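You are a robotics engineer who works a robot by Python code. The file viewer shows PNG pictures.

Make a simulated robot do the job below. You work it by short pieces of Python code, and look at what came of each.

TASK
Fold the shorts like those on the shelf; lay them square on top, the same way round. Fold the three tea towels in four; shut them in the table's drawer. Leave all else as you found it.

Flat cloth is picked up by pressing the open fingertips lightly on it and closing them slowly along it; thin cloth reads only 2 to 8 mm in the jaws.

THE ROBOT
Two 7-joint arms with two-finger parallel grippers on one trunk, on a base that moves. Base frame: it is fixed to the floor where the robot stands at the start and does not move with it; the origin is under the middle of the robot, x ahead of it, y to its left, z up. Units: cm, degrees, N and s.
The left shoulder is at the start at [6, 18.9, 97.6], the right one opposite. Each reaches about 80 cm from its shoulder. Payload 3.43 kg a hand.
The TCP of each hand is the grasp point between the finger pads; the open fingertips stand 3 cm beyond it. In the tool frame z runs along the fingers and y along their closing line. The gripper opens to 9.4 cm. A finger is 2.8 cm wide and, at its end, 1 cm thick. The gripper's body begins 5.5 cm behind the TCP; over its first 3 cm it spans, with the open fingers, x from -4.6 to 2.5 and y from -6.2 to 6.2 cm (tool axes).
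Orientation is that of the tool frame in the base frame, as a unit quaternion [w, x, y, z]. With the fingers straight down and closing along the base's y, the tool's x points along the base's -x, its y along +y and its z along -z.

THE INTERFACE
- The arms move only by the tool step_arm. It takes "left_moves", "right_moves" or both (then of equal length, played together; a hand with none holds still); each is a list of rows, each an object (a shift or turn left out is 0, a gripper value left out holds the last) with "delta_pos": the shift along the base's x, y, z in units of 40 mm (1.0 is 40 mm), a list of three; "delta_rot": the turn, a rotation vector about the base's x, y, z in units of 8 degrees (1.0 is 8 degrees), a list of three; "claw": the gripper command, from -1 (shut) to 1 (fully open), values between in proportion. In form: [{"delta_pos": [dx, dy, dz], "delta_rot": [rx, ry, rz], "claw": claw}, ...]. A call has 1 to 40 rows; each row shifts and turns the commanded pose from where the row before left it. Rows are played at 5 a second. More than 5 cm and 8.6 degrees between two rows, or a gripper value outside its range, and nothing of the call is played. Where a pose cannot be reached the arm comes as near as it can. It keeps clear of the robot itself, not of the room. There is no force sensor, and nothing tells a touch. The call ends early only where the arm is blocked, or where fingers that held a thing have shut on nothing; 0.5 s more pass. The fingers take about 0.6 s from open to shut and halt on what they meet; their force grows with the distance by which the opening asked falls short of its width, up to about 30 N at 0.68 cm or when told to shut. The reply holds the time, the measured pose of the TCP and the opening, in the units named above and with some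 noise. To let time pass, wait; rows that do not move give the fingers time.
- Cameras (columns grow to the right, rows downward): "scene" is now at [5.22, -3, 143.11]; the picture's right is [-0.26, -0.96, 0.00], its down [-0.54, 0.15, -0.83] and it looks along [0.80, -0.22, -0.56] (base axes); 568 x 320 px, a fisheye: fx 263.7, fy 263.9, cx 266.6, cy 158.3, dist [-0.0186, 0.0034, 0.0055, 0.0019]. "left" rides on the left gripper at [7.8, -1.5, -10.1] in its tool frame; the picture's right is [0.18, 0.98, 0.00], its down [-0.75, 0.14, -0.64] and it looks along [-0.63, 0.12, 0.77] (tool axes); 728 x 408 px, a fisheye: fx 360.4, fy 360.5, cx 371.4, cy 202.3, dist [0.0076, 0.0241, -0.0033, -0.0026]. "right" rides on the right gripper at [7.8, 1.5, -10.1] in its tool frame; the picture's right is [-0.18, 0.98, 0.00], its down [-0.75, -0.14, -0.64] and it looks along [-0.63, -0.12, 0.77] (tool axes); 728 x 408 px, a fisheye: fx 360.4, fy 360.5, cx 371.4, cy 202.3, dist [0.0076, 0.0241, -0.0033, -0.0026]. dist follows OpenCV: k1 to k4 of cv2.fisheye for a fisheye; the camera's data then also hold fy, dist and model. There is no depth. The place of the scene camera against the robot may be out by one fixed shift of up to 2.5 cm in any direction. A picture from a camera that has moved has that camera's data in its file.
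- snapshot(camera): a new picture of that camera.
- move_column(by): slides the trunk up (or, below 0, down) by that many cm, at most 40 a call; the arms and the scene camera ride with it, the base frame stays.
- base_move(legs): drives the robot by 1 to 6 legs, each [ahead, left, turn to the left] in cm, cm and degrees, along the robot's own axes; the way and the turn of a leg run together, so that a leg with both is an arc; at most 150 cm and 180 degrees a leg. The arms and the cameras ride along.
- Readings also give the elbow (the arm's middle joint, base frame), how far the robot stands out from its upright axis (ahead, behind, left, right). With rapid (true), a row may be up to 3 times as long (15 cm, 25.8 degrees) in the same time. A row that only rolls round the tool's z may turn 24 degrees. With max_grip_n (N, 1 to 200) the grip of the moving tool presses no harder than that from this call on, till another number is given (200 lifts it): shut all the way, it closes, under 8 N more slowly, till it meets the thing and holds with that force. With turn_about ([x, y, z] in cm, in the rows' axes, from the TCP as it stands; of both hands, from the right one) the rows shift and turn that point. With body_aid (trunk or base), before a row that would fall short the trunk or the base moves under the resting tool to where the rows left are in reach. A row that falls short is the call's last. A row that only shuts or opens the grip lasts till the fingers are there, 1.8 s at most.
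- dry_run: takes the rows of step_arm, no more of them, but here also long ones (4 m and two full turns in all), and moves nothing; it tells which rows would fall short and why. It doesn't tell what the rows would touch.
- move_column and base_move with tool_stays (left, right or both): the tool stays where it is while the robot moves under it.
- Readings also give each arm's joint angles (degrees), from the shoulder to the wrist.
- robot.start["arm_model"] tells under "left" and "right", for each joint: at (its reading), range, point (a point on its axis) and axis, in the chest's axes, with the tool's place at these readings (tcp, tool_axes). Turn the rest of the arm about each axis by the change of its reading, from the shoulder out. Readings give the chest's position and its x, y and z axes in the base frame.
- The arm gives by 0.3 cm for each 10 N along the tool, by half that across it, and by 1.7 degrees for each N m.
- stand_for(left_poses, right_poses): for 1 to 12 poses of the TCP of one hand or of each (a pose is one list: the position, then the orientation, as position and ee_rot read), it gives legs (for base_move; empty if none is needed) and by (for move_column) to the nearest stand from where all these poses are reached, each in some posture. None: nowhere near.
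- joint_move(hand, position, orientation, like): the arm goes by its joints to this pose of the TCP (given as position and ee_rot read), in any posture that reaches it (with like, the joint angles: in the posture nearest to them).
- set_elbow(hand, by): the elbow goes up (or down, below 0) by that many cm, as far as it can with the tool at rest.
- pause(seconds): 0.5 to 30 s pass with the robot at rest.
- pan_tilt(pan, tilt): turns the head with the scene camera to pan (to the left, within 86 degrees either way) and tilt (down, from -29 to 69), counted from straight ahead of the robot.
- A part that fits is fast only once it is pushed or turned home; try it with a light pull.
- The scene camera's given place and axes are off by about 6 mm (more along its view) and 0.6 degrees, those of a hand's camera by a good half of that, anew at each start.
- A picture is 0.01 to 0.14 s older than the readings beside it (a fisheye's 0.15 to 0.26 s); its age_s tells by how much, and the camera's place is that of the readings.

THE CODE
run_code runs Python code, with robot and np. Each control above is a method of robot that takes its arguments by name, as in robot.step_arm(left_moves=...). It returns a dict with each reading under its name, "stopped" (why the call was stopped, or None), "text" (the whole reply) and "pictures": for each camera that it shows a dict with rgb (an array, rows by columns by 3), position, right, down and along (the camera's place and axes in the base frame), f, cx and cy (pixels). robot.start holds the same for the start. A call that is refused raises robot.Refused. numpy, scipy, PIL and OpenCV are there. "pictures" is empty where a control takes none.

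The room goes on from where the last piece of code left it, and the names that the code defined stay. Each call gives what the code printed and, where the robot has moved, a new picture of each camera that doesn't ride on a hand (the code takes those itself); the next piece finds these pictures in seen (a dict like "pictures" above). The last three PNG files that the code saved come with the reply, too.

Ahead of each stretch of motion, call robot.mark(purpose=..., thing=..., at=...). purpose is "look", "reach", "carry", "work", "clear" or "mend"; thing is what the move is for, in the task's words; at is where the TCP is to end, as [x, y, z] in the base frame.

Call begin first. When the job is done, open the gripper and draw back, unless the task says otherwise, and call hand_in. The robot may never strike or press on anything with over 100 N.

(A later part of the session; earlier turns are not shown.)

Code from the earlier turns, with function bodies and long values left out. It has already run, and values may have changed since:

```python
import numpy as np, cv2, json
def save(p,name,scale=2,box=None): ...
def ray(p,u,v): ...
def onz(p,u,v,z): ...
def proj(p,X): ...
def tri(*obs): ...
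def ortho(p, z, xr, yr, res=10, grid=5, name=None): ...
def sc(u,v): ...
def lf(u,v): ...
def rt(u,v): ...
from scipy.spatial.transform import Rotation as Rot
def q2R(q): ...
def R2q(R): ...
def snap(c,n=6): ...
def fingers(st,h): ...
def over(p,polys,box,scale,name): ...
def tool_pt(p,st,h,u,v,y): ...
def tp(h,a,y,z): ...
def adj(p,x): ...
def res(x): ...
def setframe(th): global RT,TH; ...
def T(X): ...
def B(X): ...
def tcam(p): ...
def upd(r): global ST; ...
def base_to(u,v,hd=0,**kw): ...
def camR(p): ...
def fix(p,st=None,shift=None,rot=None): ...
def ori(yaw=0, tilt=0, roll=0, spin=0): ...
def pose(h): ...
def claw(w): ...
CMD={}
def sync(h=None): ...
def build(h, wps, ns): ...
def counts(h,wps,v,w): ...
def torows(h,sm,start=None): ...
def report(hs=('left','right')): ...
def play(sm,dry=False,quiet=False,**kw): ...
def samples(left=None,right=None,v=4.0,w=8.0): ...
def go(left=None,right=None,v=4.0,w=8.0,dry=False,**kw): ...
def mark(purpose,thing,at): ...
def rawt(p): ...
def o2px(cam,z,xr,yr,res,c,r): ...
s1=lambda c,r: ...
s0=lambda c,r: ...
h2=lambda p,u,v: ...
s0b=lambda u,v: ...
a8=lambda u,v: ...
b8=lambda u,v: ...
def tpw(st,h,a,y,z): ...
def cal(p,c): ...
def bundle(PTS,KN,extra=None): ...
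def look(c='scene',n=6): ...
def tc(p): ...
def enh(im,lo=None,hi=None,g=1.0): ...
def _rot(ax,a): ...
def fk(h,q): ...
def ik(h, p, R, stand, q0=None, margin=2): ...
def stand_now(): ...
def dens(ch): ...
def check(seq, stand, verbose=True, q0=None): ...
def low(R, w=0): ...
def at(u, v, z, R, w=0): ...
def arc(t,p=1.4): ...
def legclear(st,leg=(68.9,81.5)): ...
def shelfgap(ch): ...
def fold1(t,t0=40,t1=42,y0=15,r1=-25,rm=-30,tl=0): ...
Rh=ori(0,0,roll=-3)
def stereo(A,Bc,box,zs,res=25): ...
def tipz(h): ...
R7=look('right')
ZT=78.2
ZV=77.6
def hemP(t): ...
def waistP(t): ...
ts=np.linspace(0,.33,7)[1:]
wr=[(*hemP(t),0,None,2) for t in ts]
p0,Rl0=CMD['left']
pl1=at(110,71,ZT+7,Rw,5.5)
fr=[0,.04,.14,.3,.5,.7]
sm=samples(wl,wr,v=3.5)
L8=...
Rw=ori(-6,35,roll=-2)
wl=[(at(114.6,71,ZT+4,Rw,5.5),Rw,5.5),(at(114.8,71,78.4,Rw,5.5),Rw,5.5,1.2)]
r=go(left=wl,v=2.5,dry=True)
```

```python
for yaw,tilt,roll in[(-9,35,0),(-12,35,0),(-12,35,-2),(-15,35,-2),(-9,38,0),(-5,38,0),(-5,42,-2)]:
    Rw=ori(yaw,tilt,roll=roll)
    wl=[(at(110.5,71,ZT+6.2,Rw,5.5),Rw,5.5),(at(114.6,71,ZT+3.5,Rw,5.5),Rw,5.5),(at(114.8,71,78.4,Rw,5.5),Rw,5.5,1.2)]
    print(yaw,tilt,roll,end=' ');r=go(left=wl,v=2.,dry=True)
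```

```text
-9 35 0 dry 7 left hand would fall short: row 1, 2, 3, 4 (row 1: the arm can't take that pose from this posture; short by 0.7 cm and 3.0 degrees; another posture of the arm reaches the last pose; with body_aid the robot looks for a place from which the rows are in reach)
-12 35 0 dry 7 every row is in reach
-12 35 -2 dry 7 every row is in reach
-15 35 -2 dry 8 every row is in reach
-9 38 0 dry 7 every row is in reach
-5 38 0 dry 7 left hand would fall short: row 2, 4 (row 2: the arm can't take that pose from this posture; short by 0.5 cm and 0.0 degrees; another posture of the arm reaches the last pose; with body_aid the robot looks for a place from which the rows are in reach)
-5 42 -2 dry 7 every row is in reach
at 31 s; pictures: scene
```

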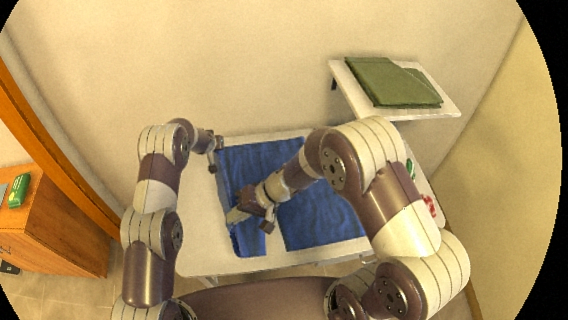

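```python
Rw=ori(-12,35,roll=-1)
wl=[(at(110.5,71,ZT+6.2,Rw,5.5),Rw,5.5),(at(114.6,71,ZT+3.5,Rw,5.5),Rw,5.5),(at(114.8,71,78.4,Rw,5.5),Rw,5.5,1.2)]
r=go(left=wl,v=2.,dry=True)
if 'short' not in r['text']:
    mark('reach','the left end of the waistband of the shorts',wl[-1][0]);go(left=wl,v=2.);print(tipz('left'))
    L9=look('left');save(L9,'l.png');S9=look();save(S9,'s.png',4,(120,100,400,300))
```

```text
dry 7 every row is in reach
left [113.    71.48  81.73] off [-0.12  0.08  0.  ] 1.0 w 5.56 q [-5.4, 101.9, -14.9, 37.0, 13.7, 21.0, -17.8]
78.41182683909052
at 33 s; pictures: scene, l.png, s.png
```

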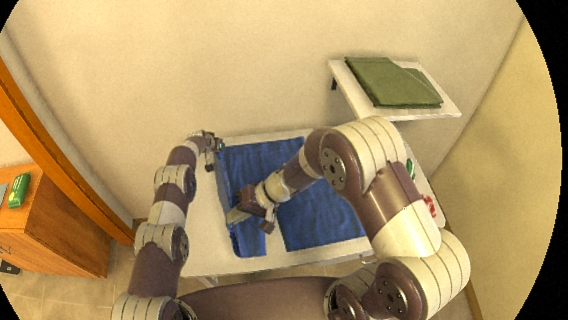

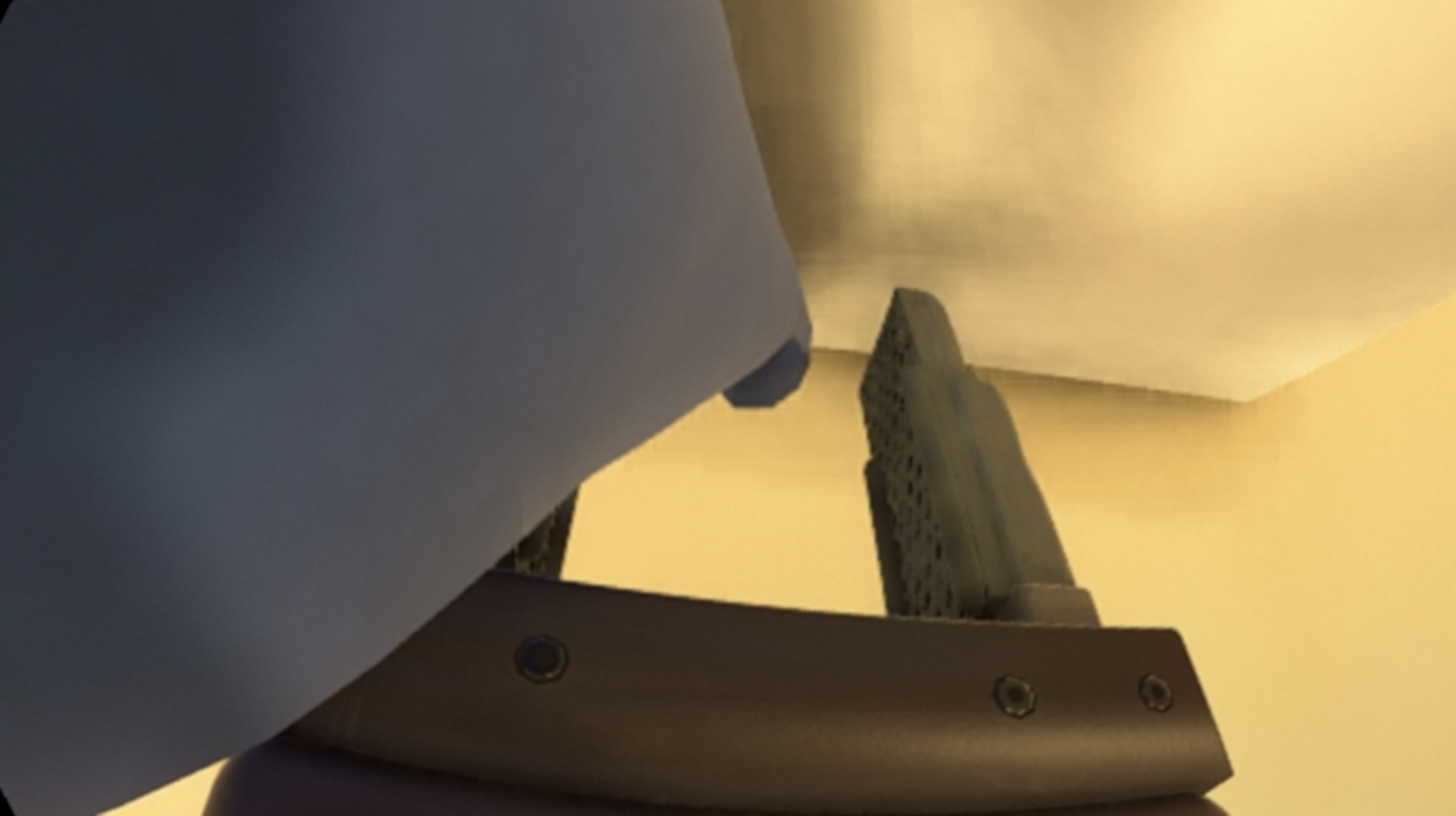

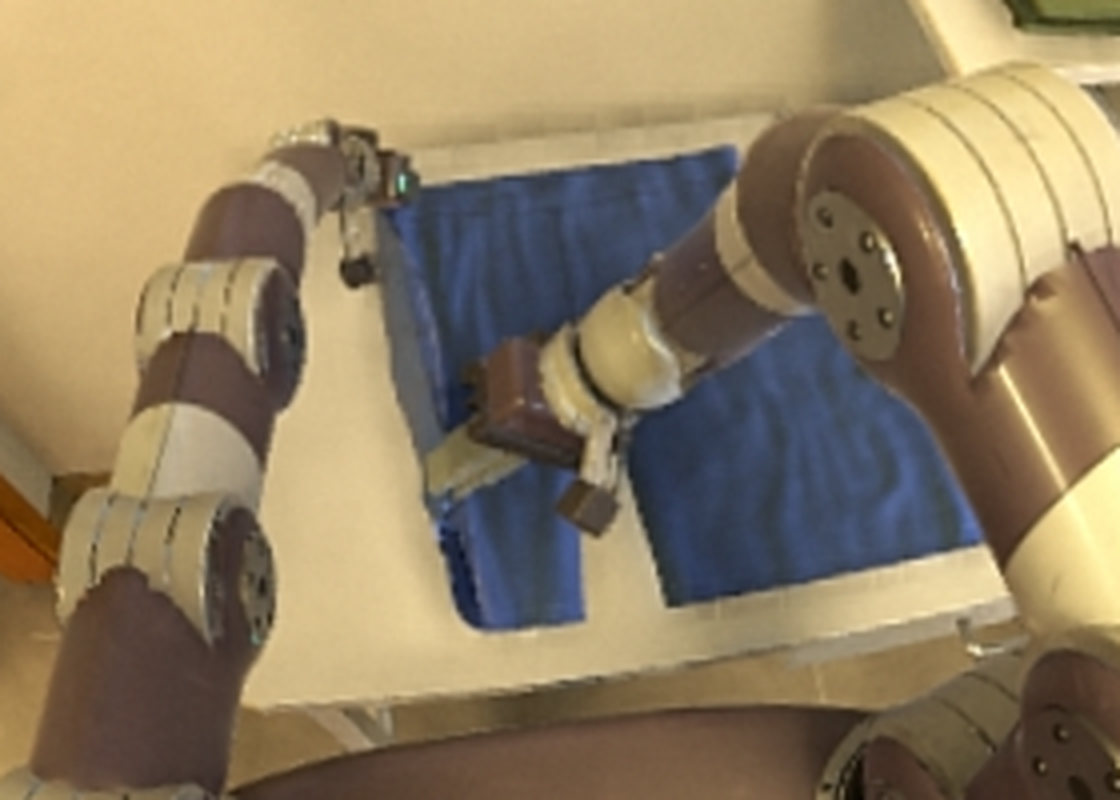

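```python
print(tri((L8,777/2,222/2),(L9,755/2,407/2)),tri((L8,1125/2,273/2),(L9,1247/2,402/2)))
go(left=[(at(115,70.7,78.1,Rw,4.8),Rw,4.8,None,1),(at(114.8,69.8,78.05,Rw,0),Rw,0,None,8),(None,None,0,None,1)])
L10=look('left');save(L10,'l.png',1.5)
```

```text
(array([115.55,  71.61,  80.88]), [0.16, 0.16]) (array([123.02,  88.2 ,  76.7 ]), [0.04, 0.04])
left [113.01  70.17  81.35] off [-0.12 -0.03  0.02] 1.0 w 0.91 q [-6.7, 104.1, -15.0, 32.8, 10.7, 22.6, -13.7]
at 36 s; pictures: scene, l.png
```

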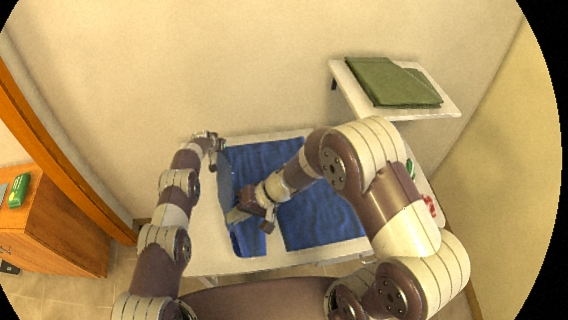

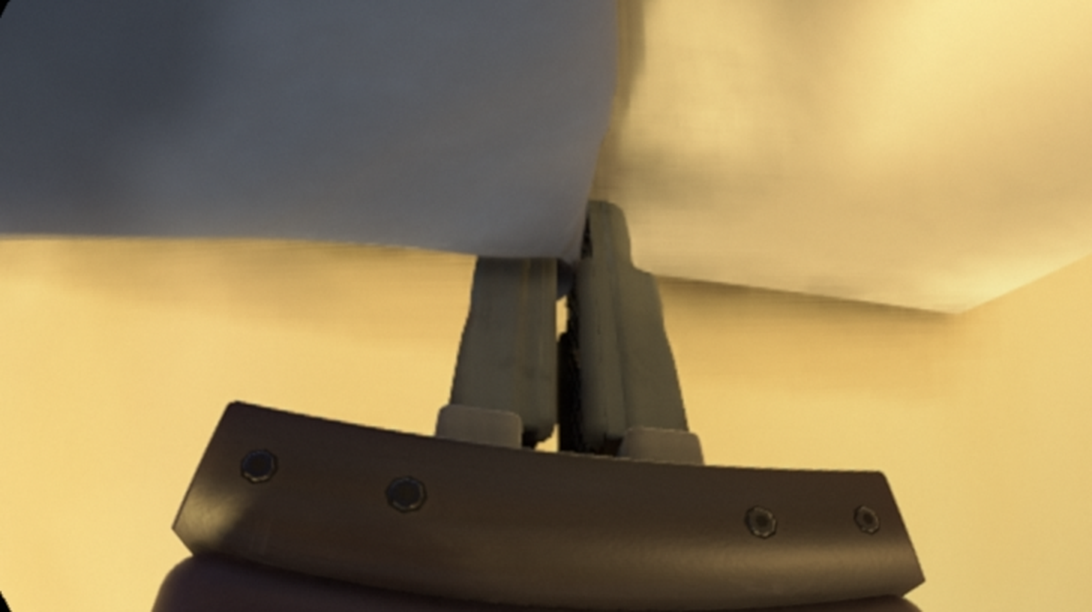

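```python
def waistP(t):
    c,s=arc(t);R=ori(np.interp(t,[0,.42,1],[-12,-21,-26]),np.interp(t,[0,.42,1],[35,45,38]))
    return at(114.8,53+16.8*c,ZT+1.0*t+14*s,R),R
def hemP(t):
    c,s=arc(t);R=ori(0,0,roll=np.interp(t,[0,.1,.33,.6,1],[-3,10,45,45,32]))
    return at(72.3+np.interp(t,[0,.3,.5,.7,1],[0,2.5,1.2,.5,-.3]),53+28.4*c,ZT+1.0*t+23*s,R),R
tl=np.linspace(0,.42,6)[1:];tr=np.linspace(.33,.48,6)[1:]
wl=[(*waistP(t),0,None,2) for t in tl];wr=[(*hemP(t),0) for t in tr]
sm=samples(wl,wr,v=3)
print(check({h:sm[h][::3] for h in sm},stand_now(),False))
print(check({'left':[waistP(t) for t in(.42,.6,.8,1)],'right':[hemP(t) for t in(.48,.62,.8,1)]},(45.5,48,0,116.6),True))
r=play(sm,dry=True)
if 'short' not in r['text']:
    mark('work','fold the shorts lengthwise',waistP(.42)[0]);play(sm)
    r=base_to(45.5,48,tool_stays='both');print(stand_now());report()
    S10=look();save(S10,'s.png',4,(120,100,400,300));L10=look('left');save(L10,'l.png',1.5)
```

```text
(0.02, np.float64(17.7))
0 l e0.0 [-5, 73, -24, 95, 125, 14, -138] r e0.0 [-22, -16, 58, 111, 83, 41, -51] gap 22
1 l e0.0 [-14, 73, -17, 85, 114, 6, -120] r e0.0 [5, -14, 61, 115, 68, 49, -66] gap 30
2 l e0.0 [-21, 81, -13, 67, 25, 5, -27] r e0.0 [27, -1, 67, 104, 53, 44, -77] gap 34
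3 l e0.0 [-26, 102, -15, 37, 1, 18, -1] r e0.0 [39, 22, 73, 81, 46, 34, -85] gap 34
(0.02, np.float64(22.4))
dry 10 every row is in reach
left [112.76  57.7   94.36] off [-0.06  0.04 -0.05] 0.9 w 0.91 q [-17.2, 85.1, -19.6, 59.1, 16.0, 9.9, -18.6]
right [ 73.61  52.67 103.98] off [-0.02  0.03 -0.19] 0.4 w 0.42 q [7.4, -1.3, 45.2, 109.8, 60.7, 53.1, -57.0]
base [40.9 58.7  0. ] 0.0 None
(np.float64(40.812306679090526), np.float64(58.64235008534244), np.float64(-0.09299059868775926), np.float64(116.72))
left [112.72  57.83  94.41] off [-0.1   0.16  0.  ] 0.9 w 0.91 q [-15.4, 84.9, -26.5, 71.6, 42.7, 5.8, -46.7]
right [ 73.63  52.85 104.06] off [-0.    0.21 -0.11] 0.3 w 0.42 q [3.0, -3.7, 47.1, 112.1, 65.6, 51.1, -58.1]
at 42 s; pictures: scene, s.png, l.png
```

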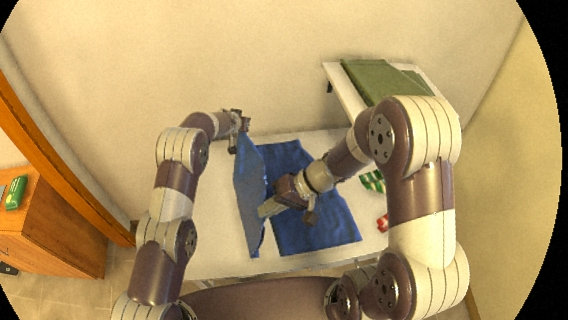

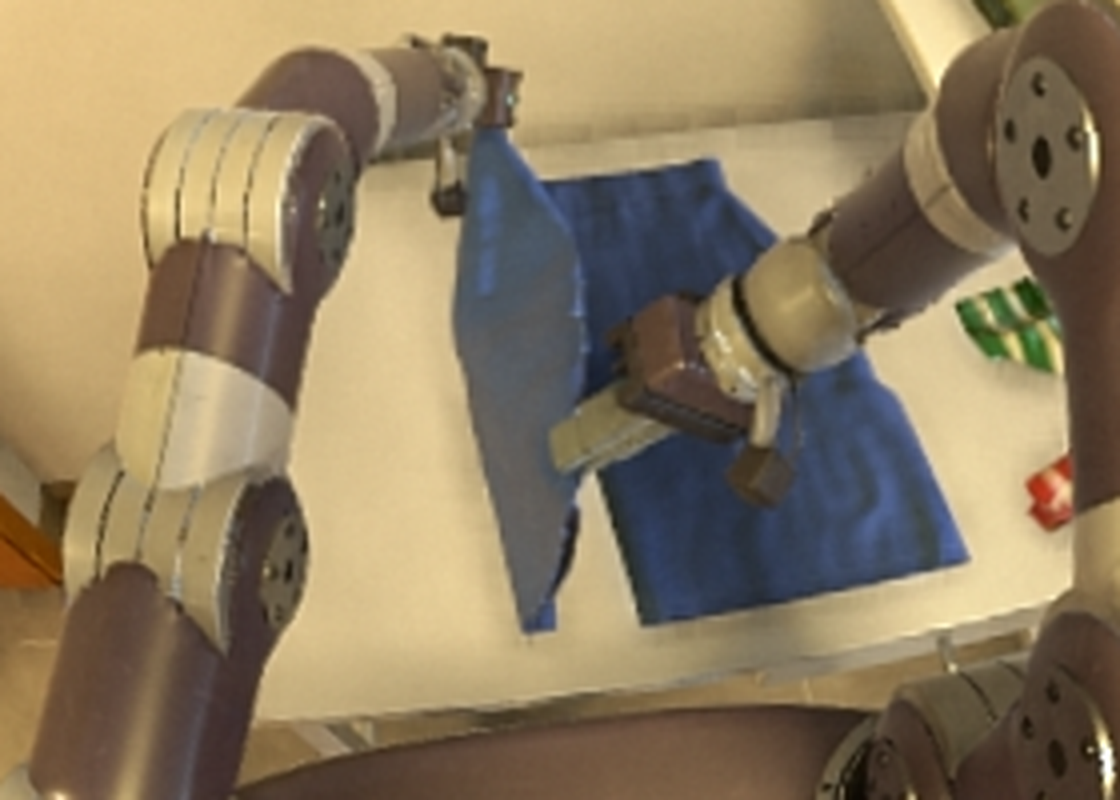

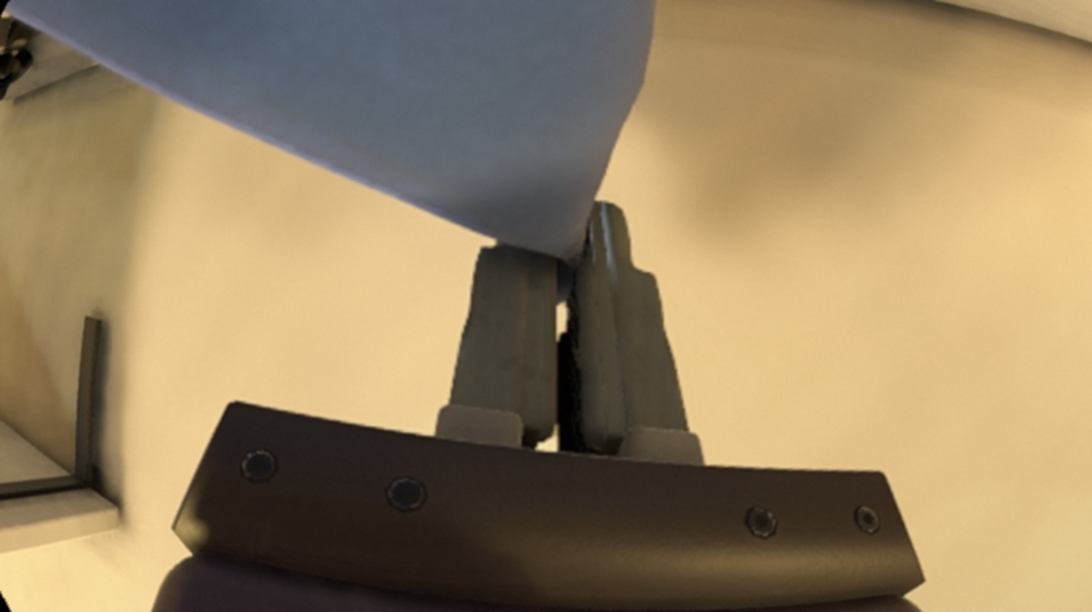

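```python
print(r['text'][:400])
mark('work','fold the shorts lengthwise',[115.8,45.8,94.4])
st=stand_now();r=base_to(st[0]+3.2,st[1]-12);sync();print(stand_now());report()
S11=look();save(S11,'s.png',4,(120,100,400,300))
def tip(h):
    p,R=pose(h);return p+R.apply([0,0,3])
print(tip('left'),tip('right'))
for t in(.6,.7,.8,.9,1):print(t,[(x[0]+x[1].apply([0,0,3])).round(1) for x in(waistP(t),hemP(t))])
```

```text
clock: 41.0
left_position: [121.24, 36.74, 94.41]
left_ee_rot: [0.375, 0.251, 0.886, -0.104]
left_gripper_width: 0.91
left_joint angles: [-15.4, 84.9, -26.5, 71.6, 42.7, 5.8, -46.7]
left_elbow: [87.78, 54.39, 123.51]
right_position: [81.89, 38.83, 104.06]
right_ee_rot: [0.036, 0.084, 0.919, 0.383]
right_gripper_width: 0.42
right_joint angles: [3.0, -3.7, 47.1, 112.1, 65.6, 51.1, -58.1]
right_elbow
base [43.7 46.9  0. ] 0.1 None
(np.float64(43.935508206863894), np.float64(46.43404912997137), np.float64(-0.09862603594226754), np.float64(116.71))
left [115.85  45.64  94.37] off [0. 0. 0.] 0.0 w 0.91 q [-15.4, 84.8, -26.4, 71.5, 42.5, 5.8, -46.5]
right [ 76.8   40.67 104.01] off [0. 0. 0.] 0.0 w 0.42 q [3.0, -3.6, 47.0, 112.0, 65.5, 51.2, -58.1]
[117.85472825  44.86748179  92.27915695] [ 76.8071448   42.79751966 101.89826353]
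0.6 [array([114.8,  48.2,  92. ]), array([73.1, 44.9, 99.6])]
0.7 [array([114.8,  44.4,  89.7]), array([72.8, 38.5, 95.7])]
0.8 [array([114.8,  41.2,  87.1]), array([72.5, 33. , 91.4])]
0.9 [array([114.8,  38.3,  84. ]), array([72.3, 28.2, 86.2])]
1 [array([114.8,  36.2,  80.1]), array([72. , 24.6, 79.7])]
at 44 s; pictures: scene, s.png
```

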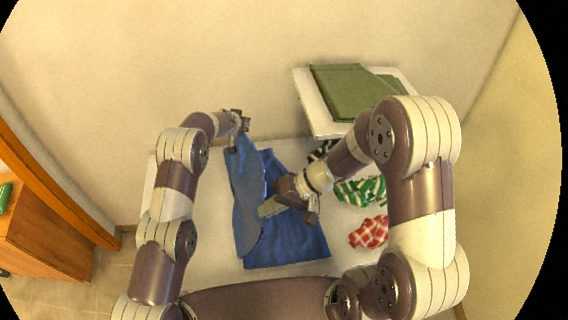

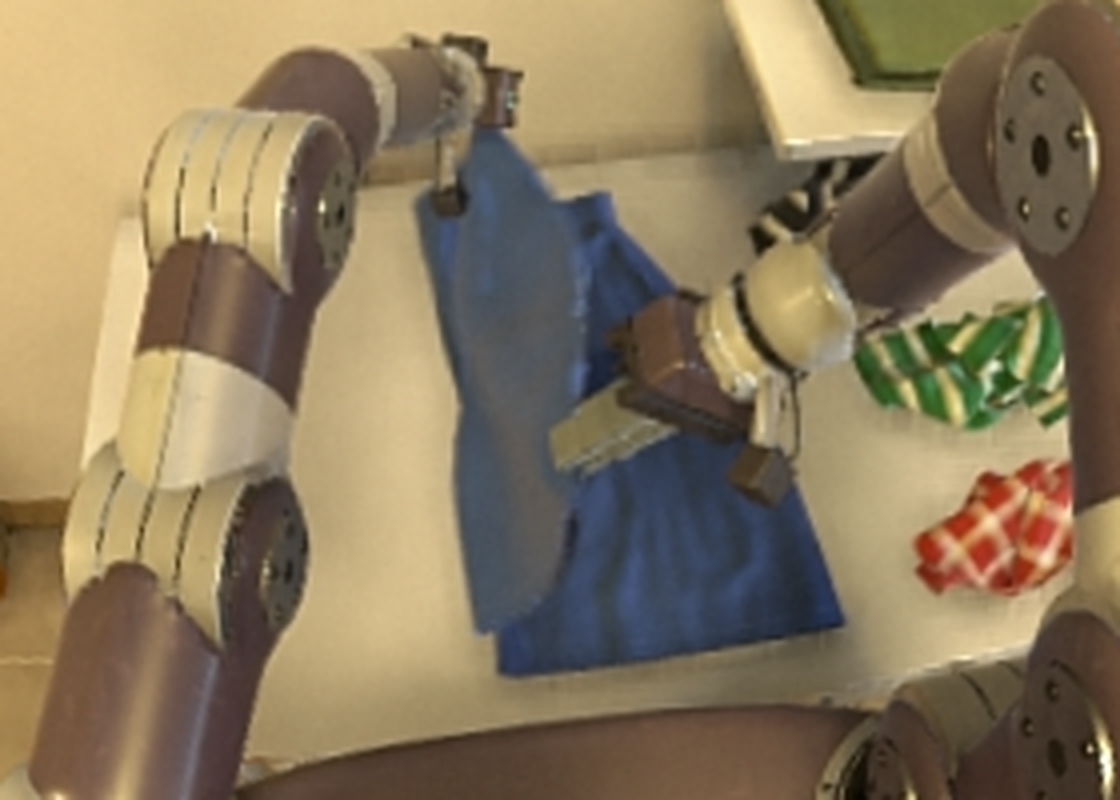

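```python
ortho(S11,ZV+.2,(60,126),(10,70),res=15,name='o.png');
ortho(S10,ZV+.2,(60,126),(10,70),res=15,name='o2.png');
R11=look('right');save(R11,'r.png',1.5)
```

```text
at 45 s; pictures: o.png, o2.png, r.png
```

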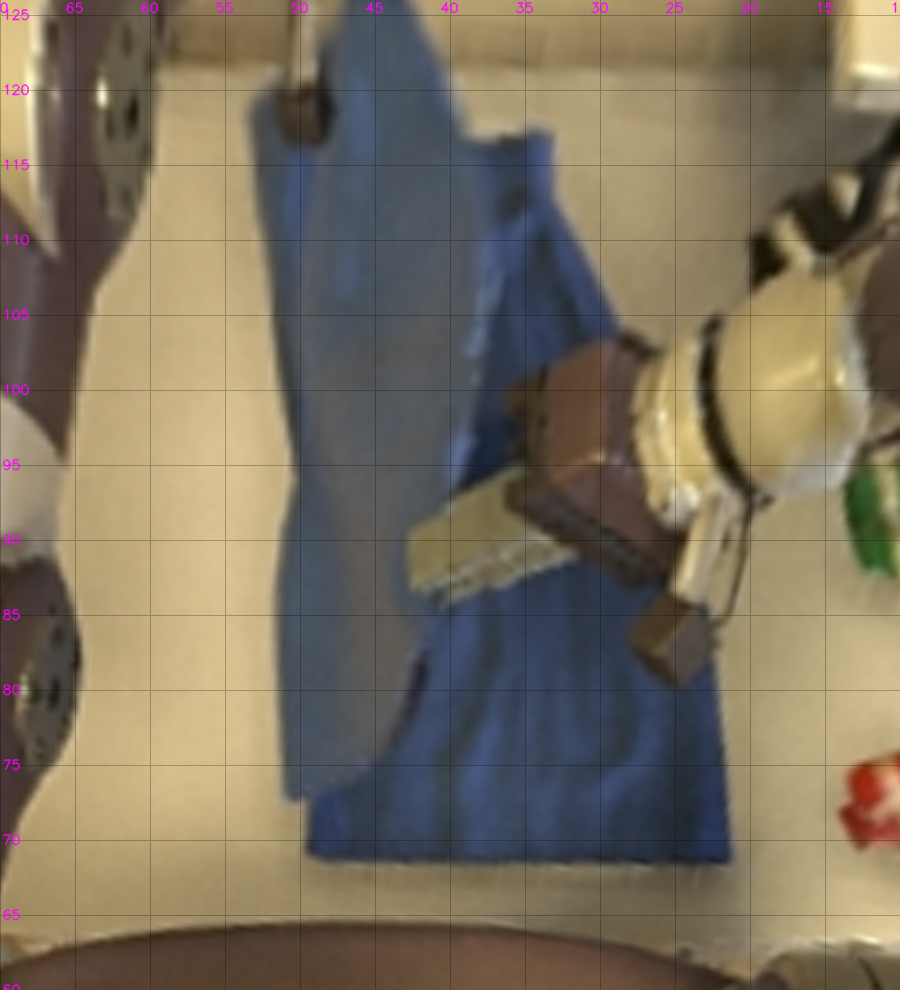

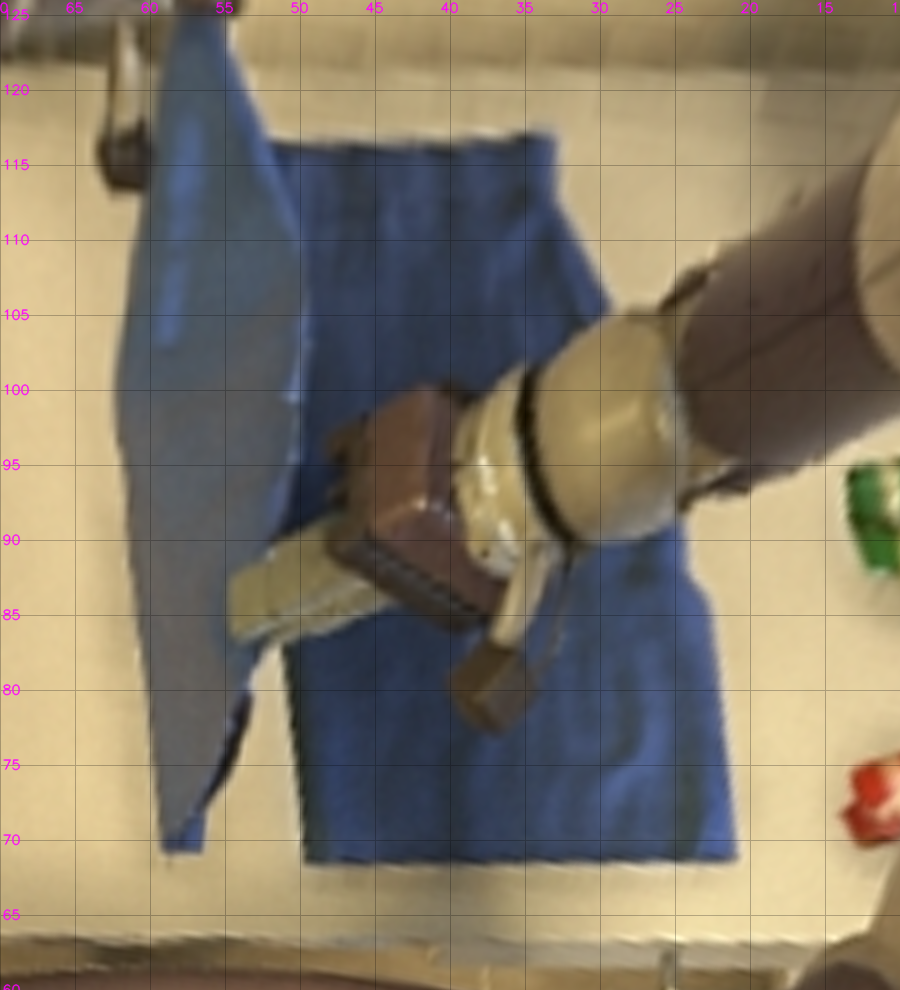

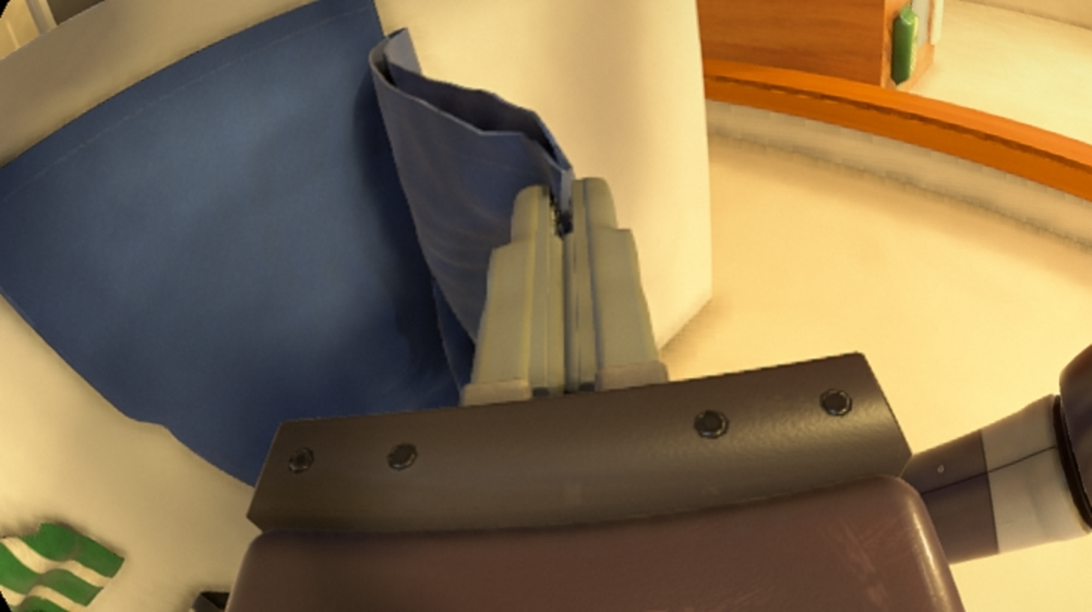

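```python
def tp_(u,v,z,R): return np.array([u,v,z])-R.apply([0,0,3])
ok=False
for y1,t1,y2,t2 in[(-24,42,-28,42),(-24,40,-28,40),(-22,42,-26,42),(-27,42,-31,42),(-22,45,-27,45)]:
    Lp=[(113.8,44.6,91.6),(114,41.5,88),(114.4,38.5,84.6),(114.6,36.6,82)]
    Rp=[(70.2,41.5,101.6),(70.8,33.5,93),(71.3,27.5,86.5),(71.6,24.2,82.2)]
    wl=[];wr=[]
    for i in range(4):
        Rl=ori(y1+(y2-y1)*i/3,t1+(t2-t1)*i/3);Rr=ori(0,0,roll=[45,42,38,35][i])
        wl.append((tp_(*Lp[i],Rl),Rl,0));wr.append((tp_(*Rp[i],Rr),Rr,0))
    r=go(wl,wr,v=2.5,dry=True)
    if 'short' not in r['text']: ok=True;break
if ok:
    mark('work','fold the shorts lengthwise',wl[-1][0]);go(wl,wr,v=2.5)
    S12=look();ortho(S12,ZV+.5,(60,126),(10,70),res=15,name='o.png');R12=look('right');save(R12,'r.png',1.5);L12=look('left');save(L12,'l.png',1.5)
```

```text
dry 15 every row is in reach
left [112.73  37.55  84.24] off [-0.1   0.01  0.01] 0.3 w 0.91 q [-22.9, 95.0, -13.3, 48.0, 20.5, 8.8, -23.8]
right [71.51 22.55 84.69] off [-0.09  0.07  0.03] 0.3 w 0.42 q [37.7, 33.3, 49.0, 99.5, 54.2, 34.0, -92.6]
at 49 s; pictures: scene, o.png, r.png, l.png
```

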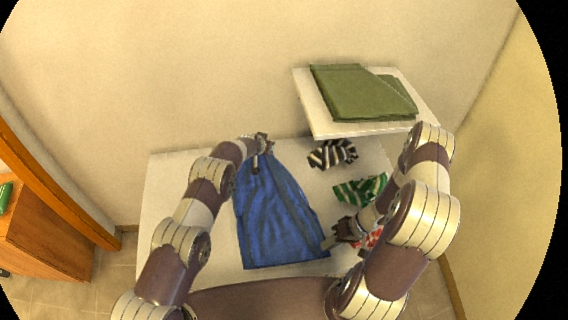

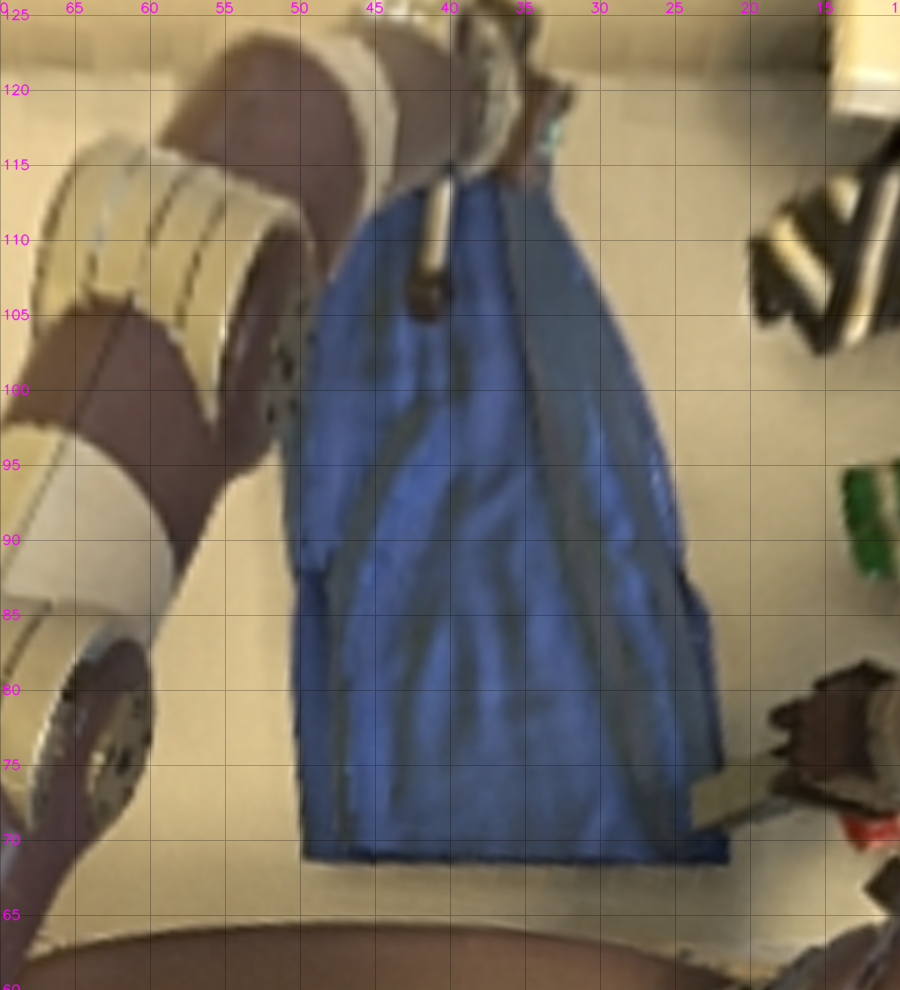

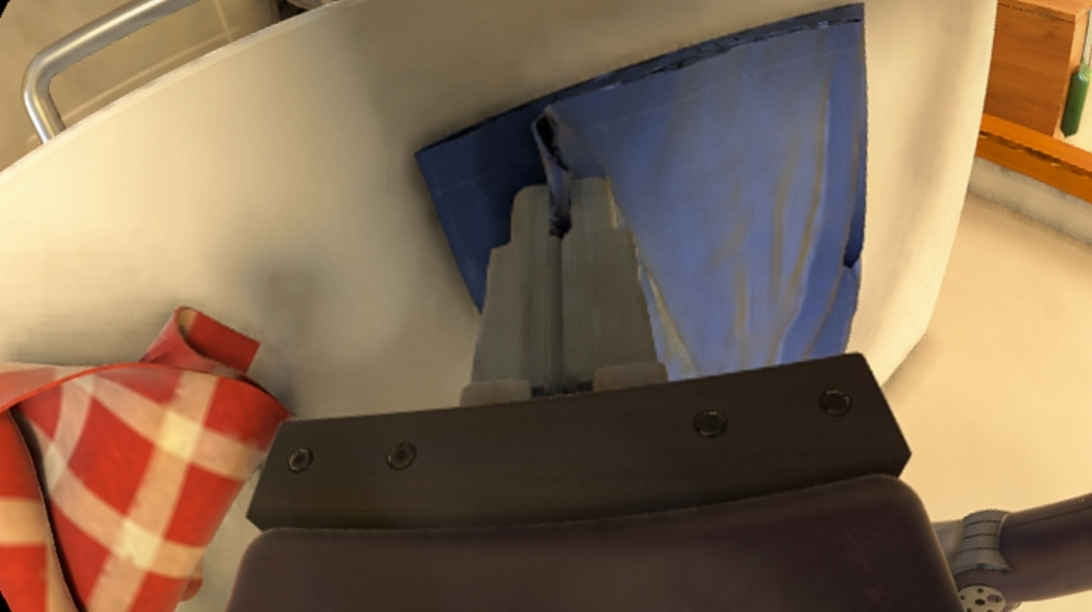

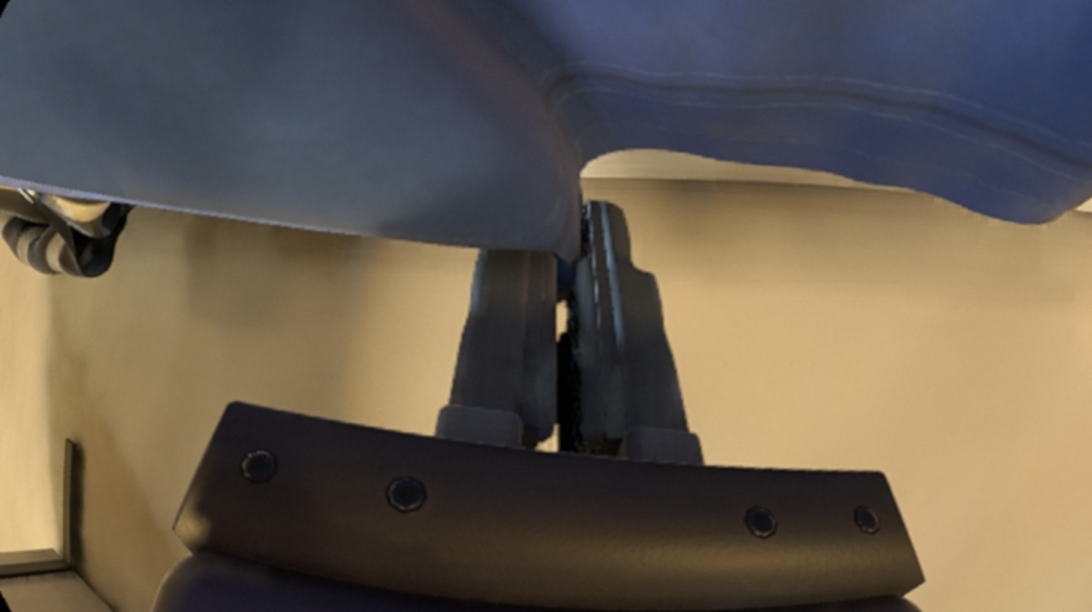

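```python
save(enh(R12['rgb'],20,200),'a.png',5,(340,0,620,200));save(enh(S12['rgb'],20,200),'b.png',8,(215,140,345,280))
ortho(R12,ZV+.8,(64,100),(16,56),res=25,grid=2,name='o.png');
```

```text
at 49 s; pictures: a.png, b.png, o.png
```

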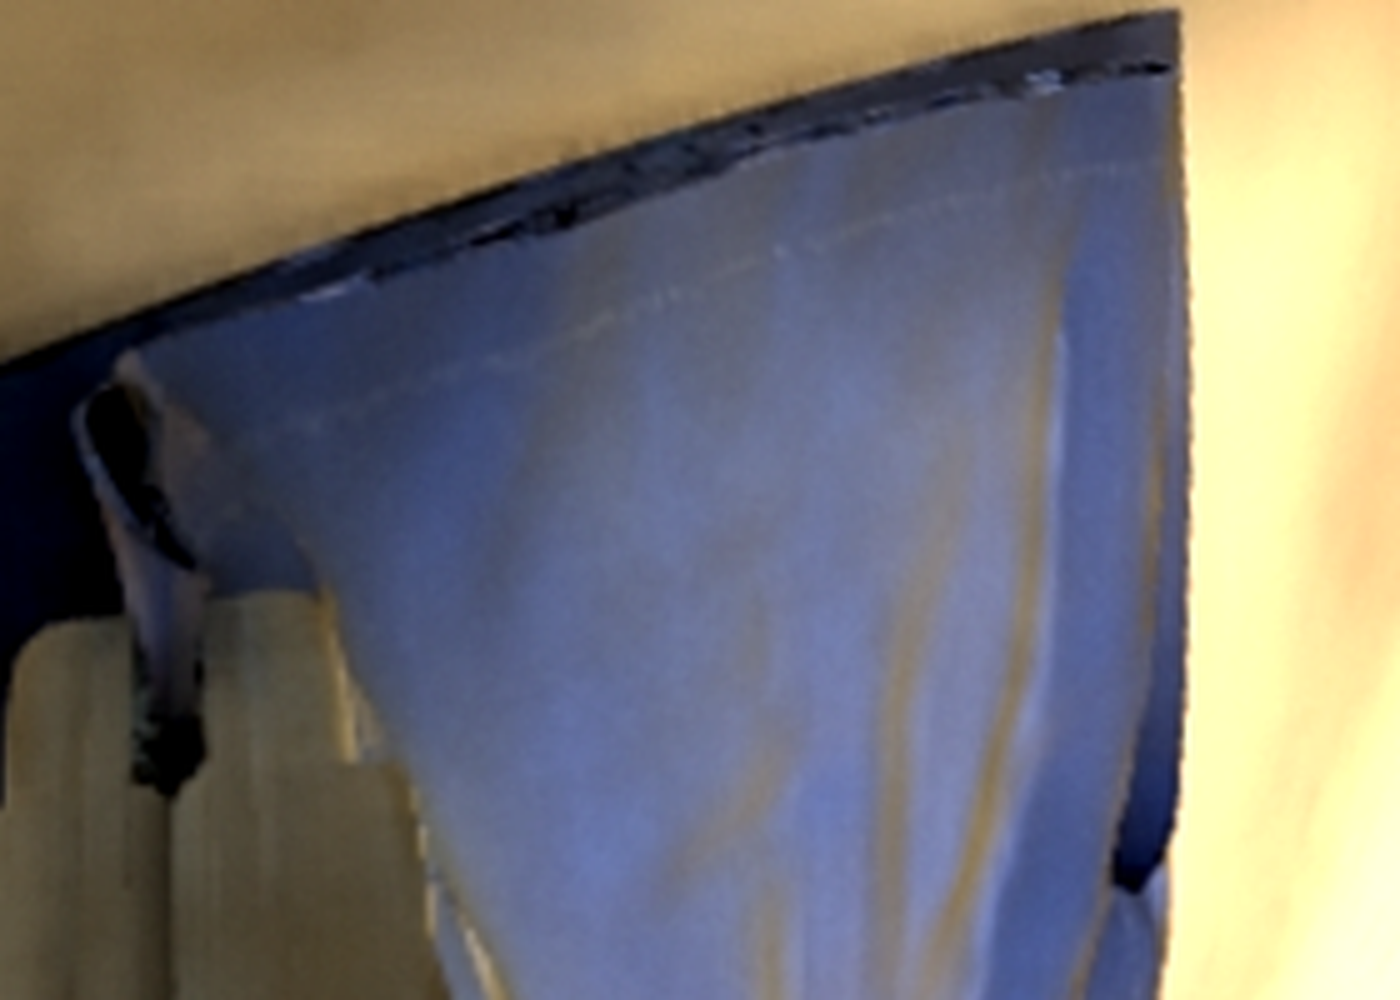

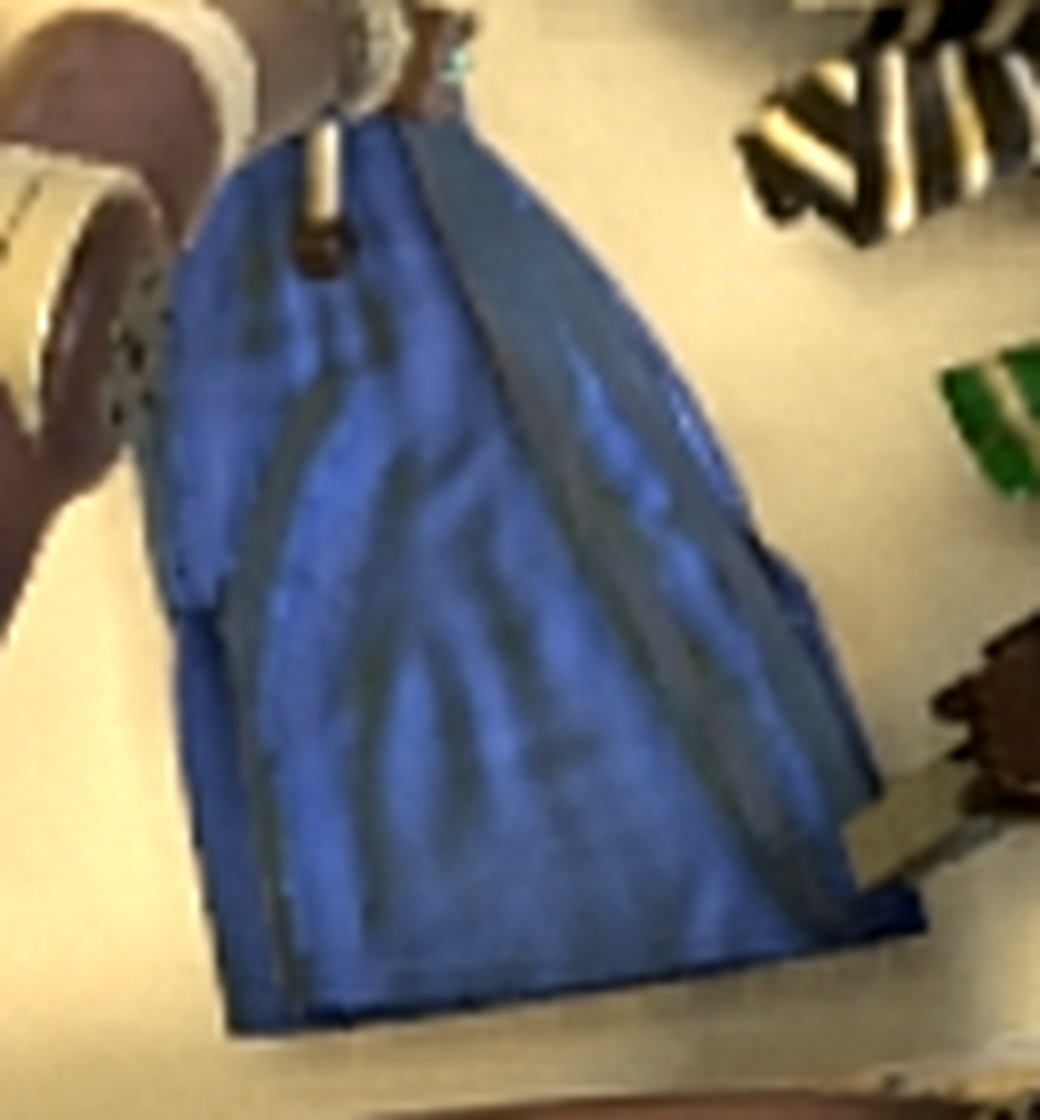

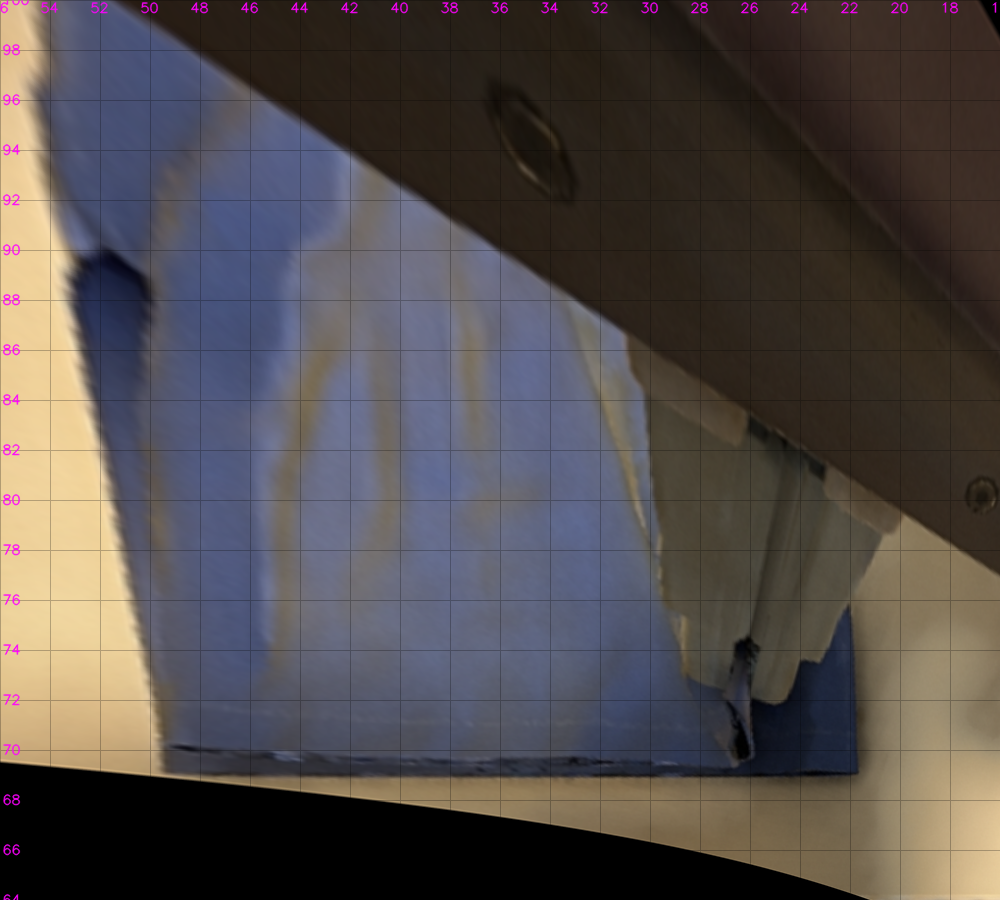

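```python
Rl=CMD['left'][1];Rr=CMD['right'][1]
wl=[(tp_(114.7,36.3,80.0,Rl),Rl,0,1.2),(tp_(114.7,35.8,80.0,Rl),Rl,3.6,None,3),(tp_(114.2,34.2,81.2,Rl),Rl,4.2,1.2),(tp_(109,36,88,Rl),Rl,5),(tp_(98,50,93,ori(-15,25)),ori(-15,25),7)]
wr=[(tp_(71.4,23.7,79.7,Rr),Rr,0),(tp_(71.4,23.2,80.5,Rr),Rr,3.2),(tp_(71.4,21,82.6,Rr),Rr,3.6),(tp_(72,20,89,Rr),Rr,5),(tp_(76,20,95,ori(0,5,roll=15)),ori(0,5,roll=15),7)]
r=go(wl,wr,v=3,dry=True)
if 'short' not in r['text']:
    mark('work','fold the shorts lengthwise',wl[0][0]);go(wl[:1],wr[:1],v=3,quiet=True)
    mark('clear','the shorts',wl[-1][0]);go(wl[1:],wr[1:],v=3)
    S13=look();ortho(S13,ZV+.8,(60,126),(10,70),res=15,name='o.png');R13=look('right');save(R13,'r.png',1.5);L13=look('left');save(L13,'l.png',1.5)
```

```text
dry 16 every row is in reach
left [96.61 50.51 95.79] off [-0.17  0.18  0.07] 0.2 w 7.0 q [-18.2, 49.1, -8.4, 112.3, 139.8, -2.3, -136.7]
right [75.71 19.32 97.88] off [-0.03  0.09 -0.01] 0.2 w 7.03 q [29.3, 7.8, 34.1, 118.4, 35.6, 27.2, -61.9]
at 54 s; pictures: scene, o.png, r.png, l.png
```

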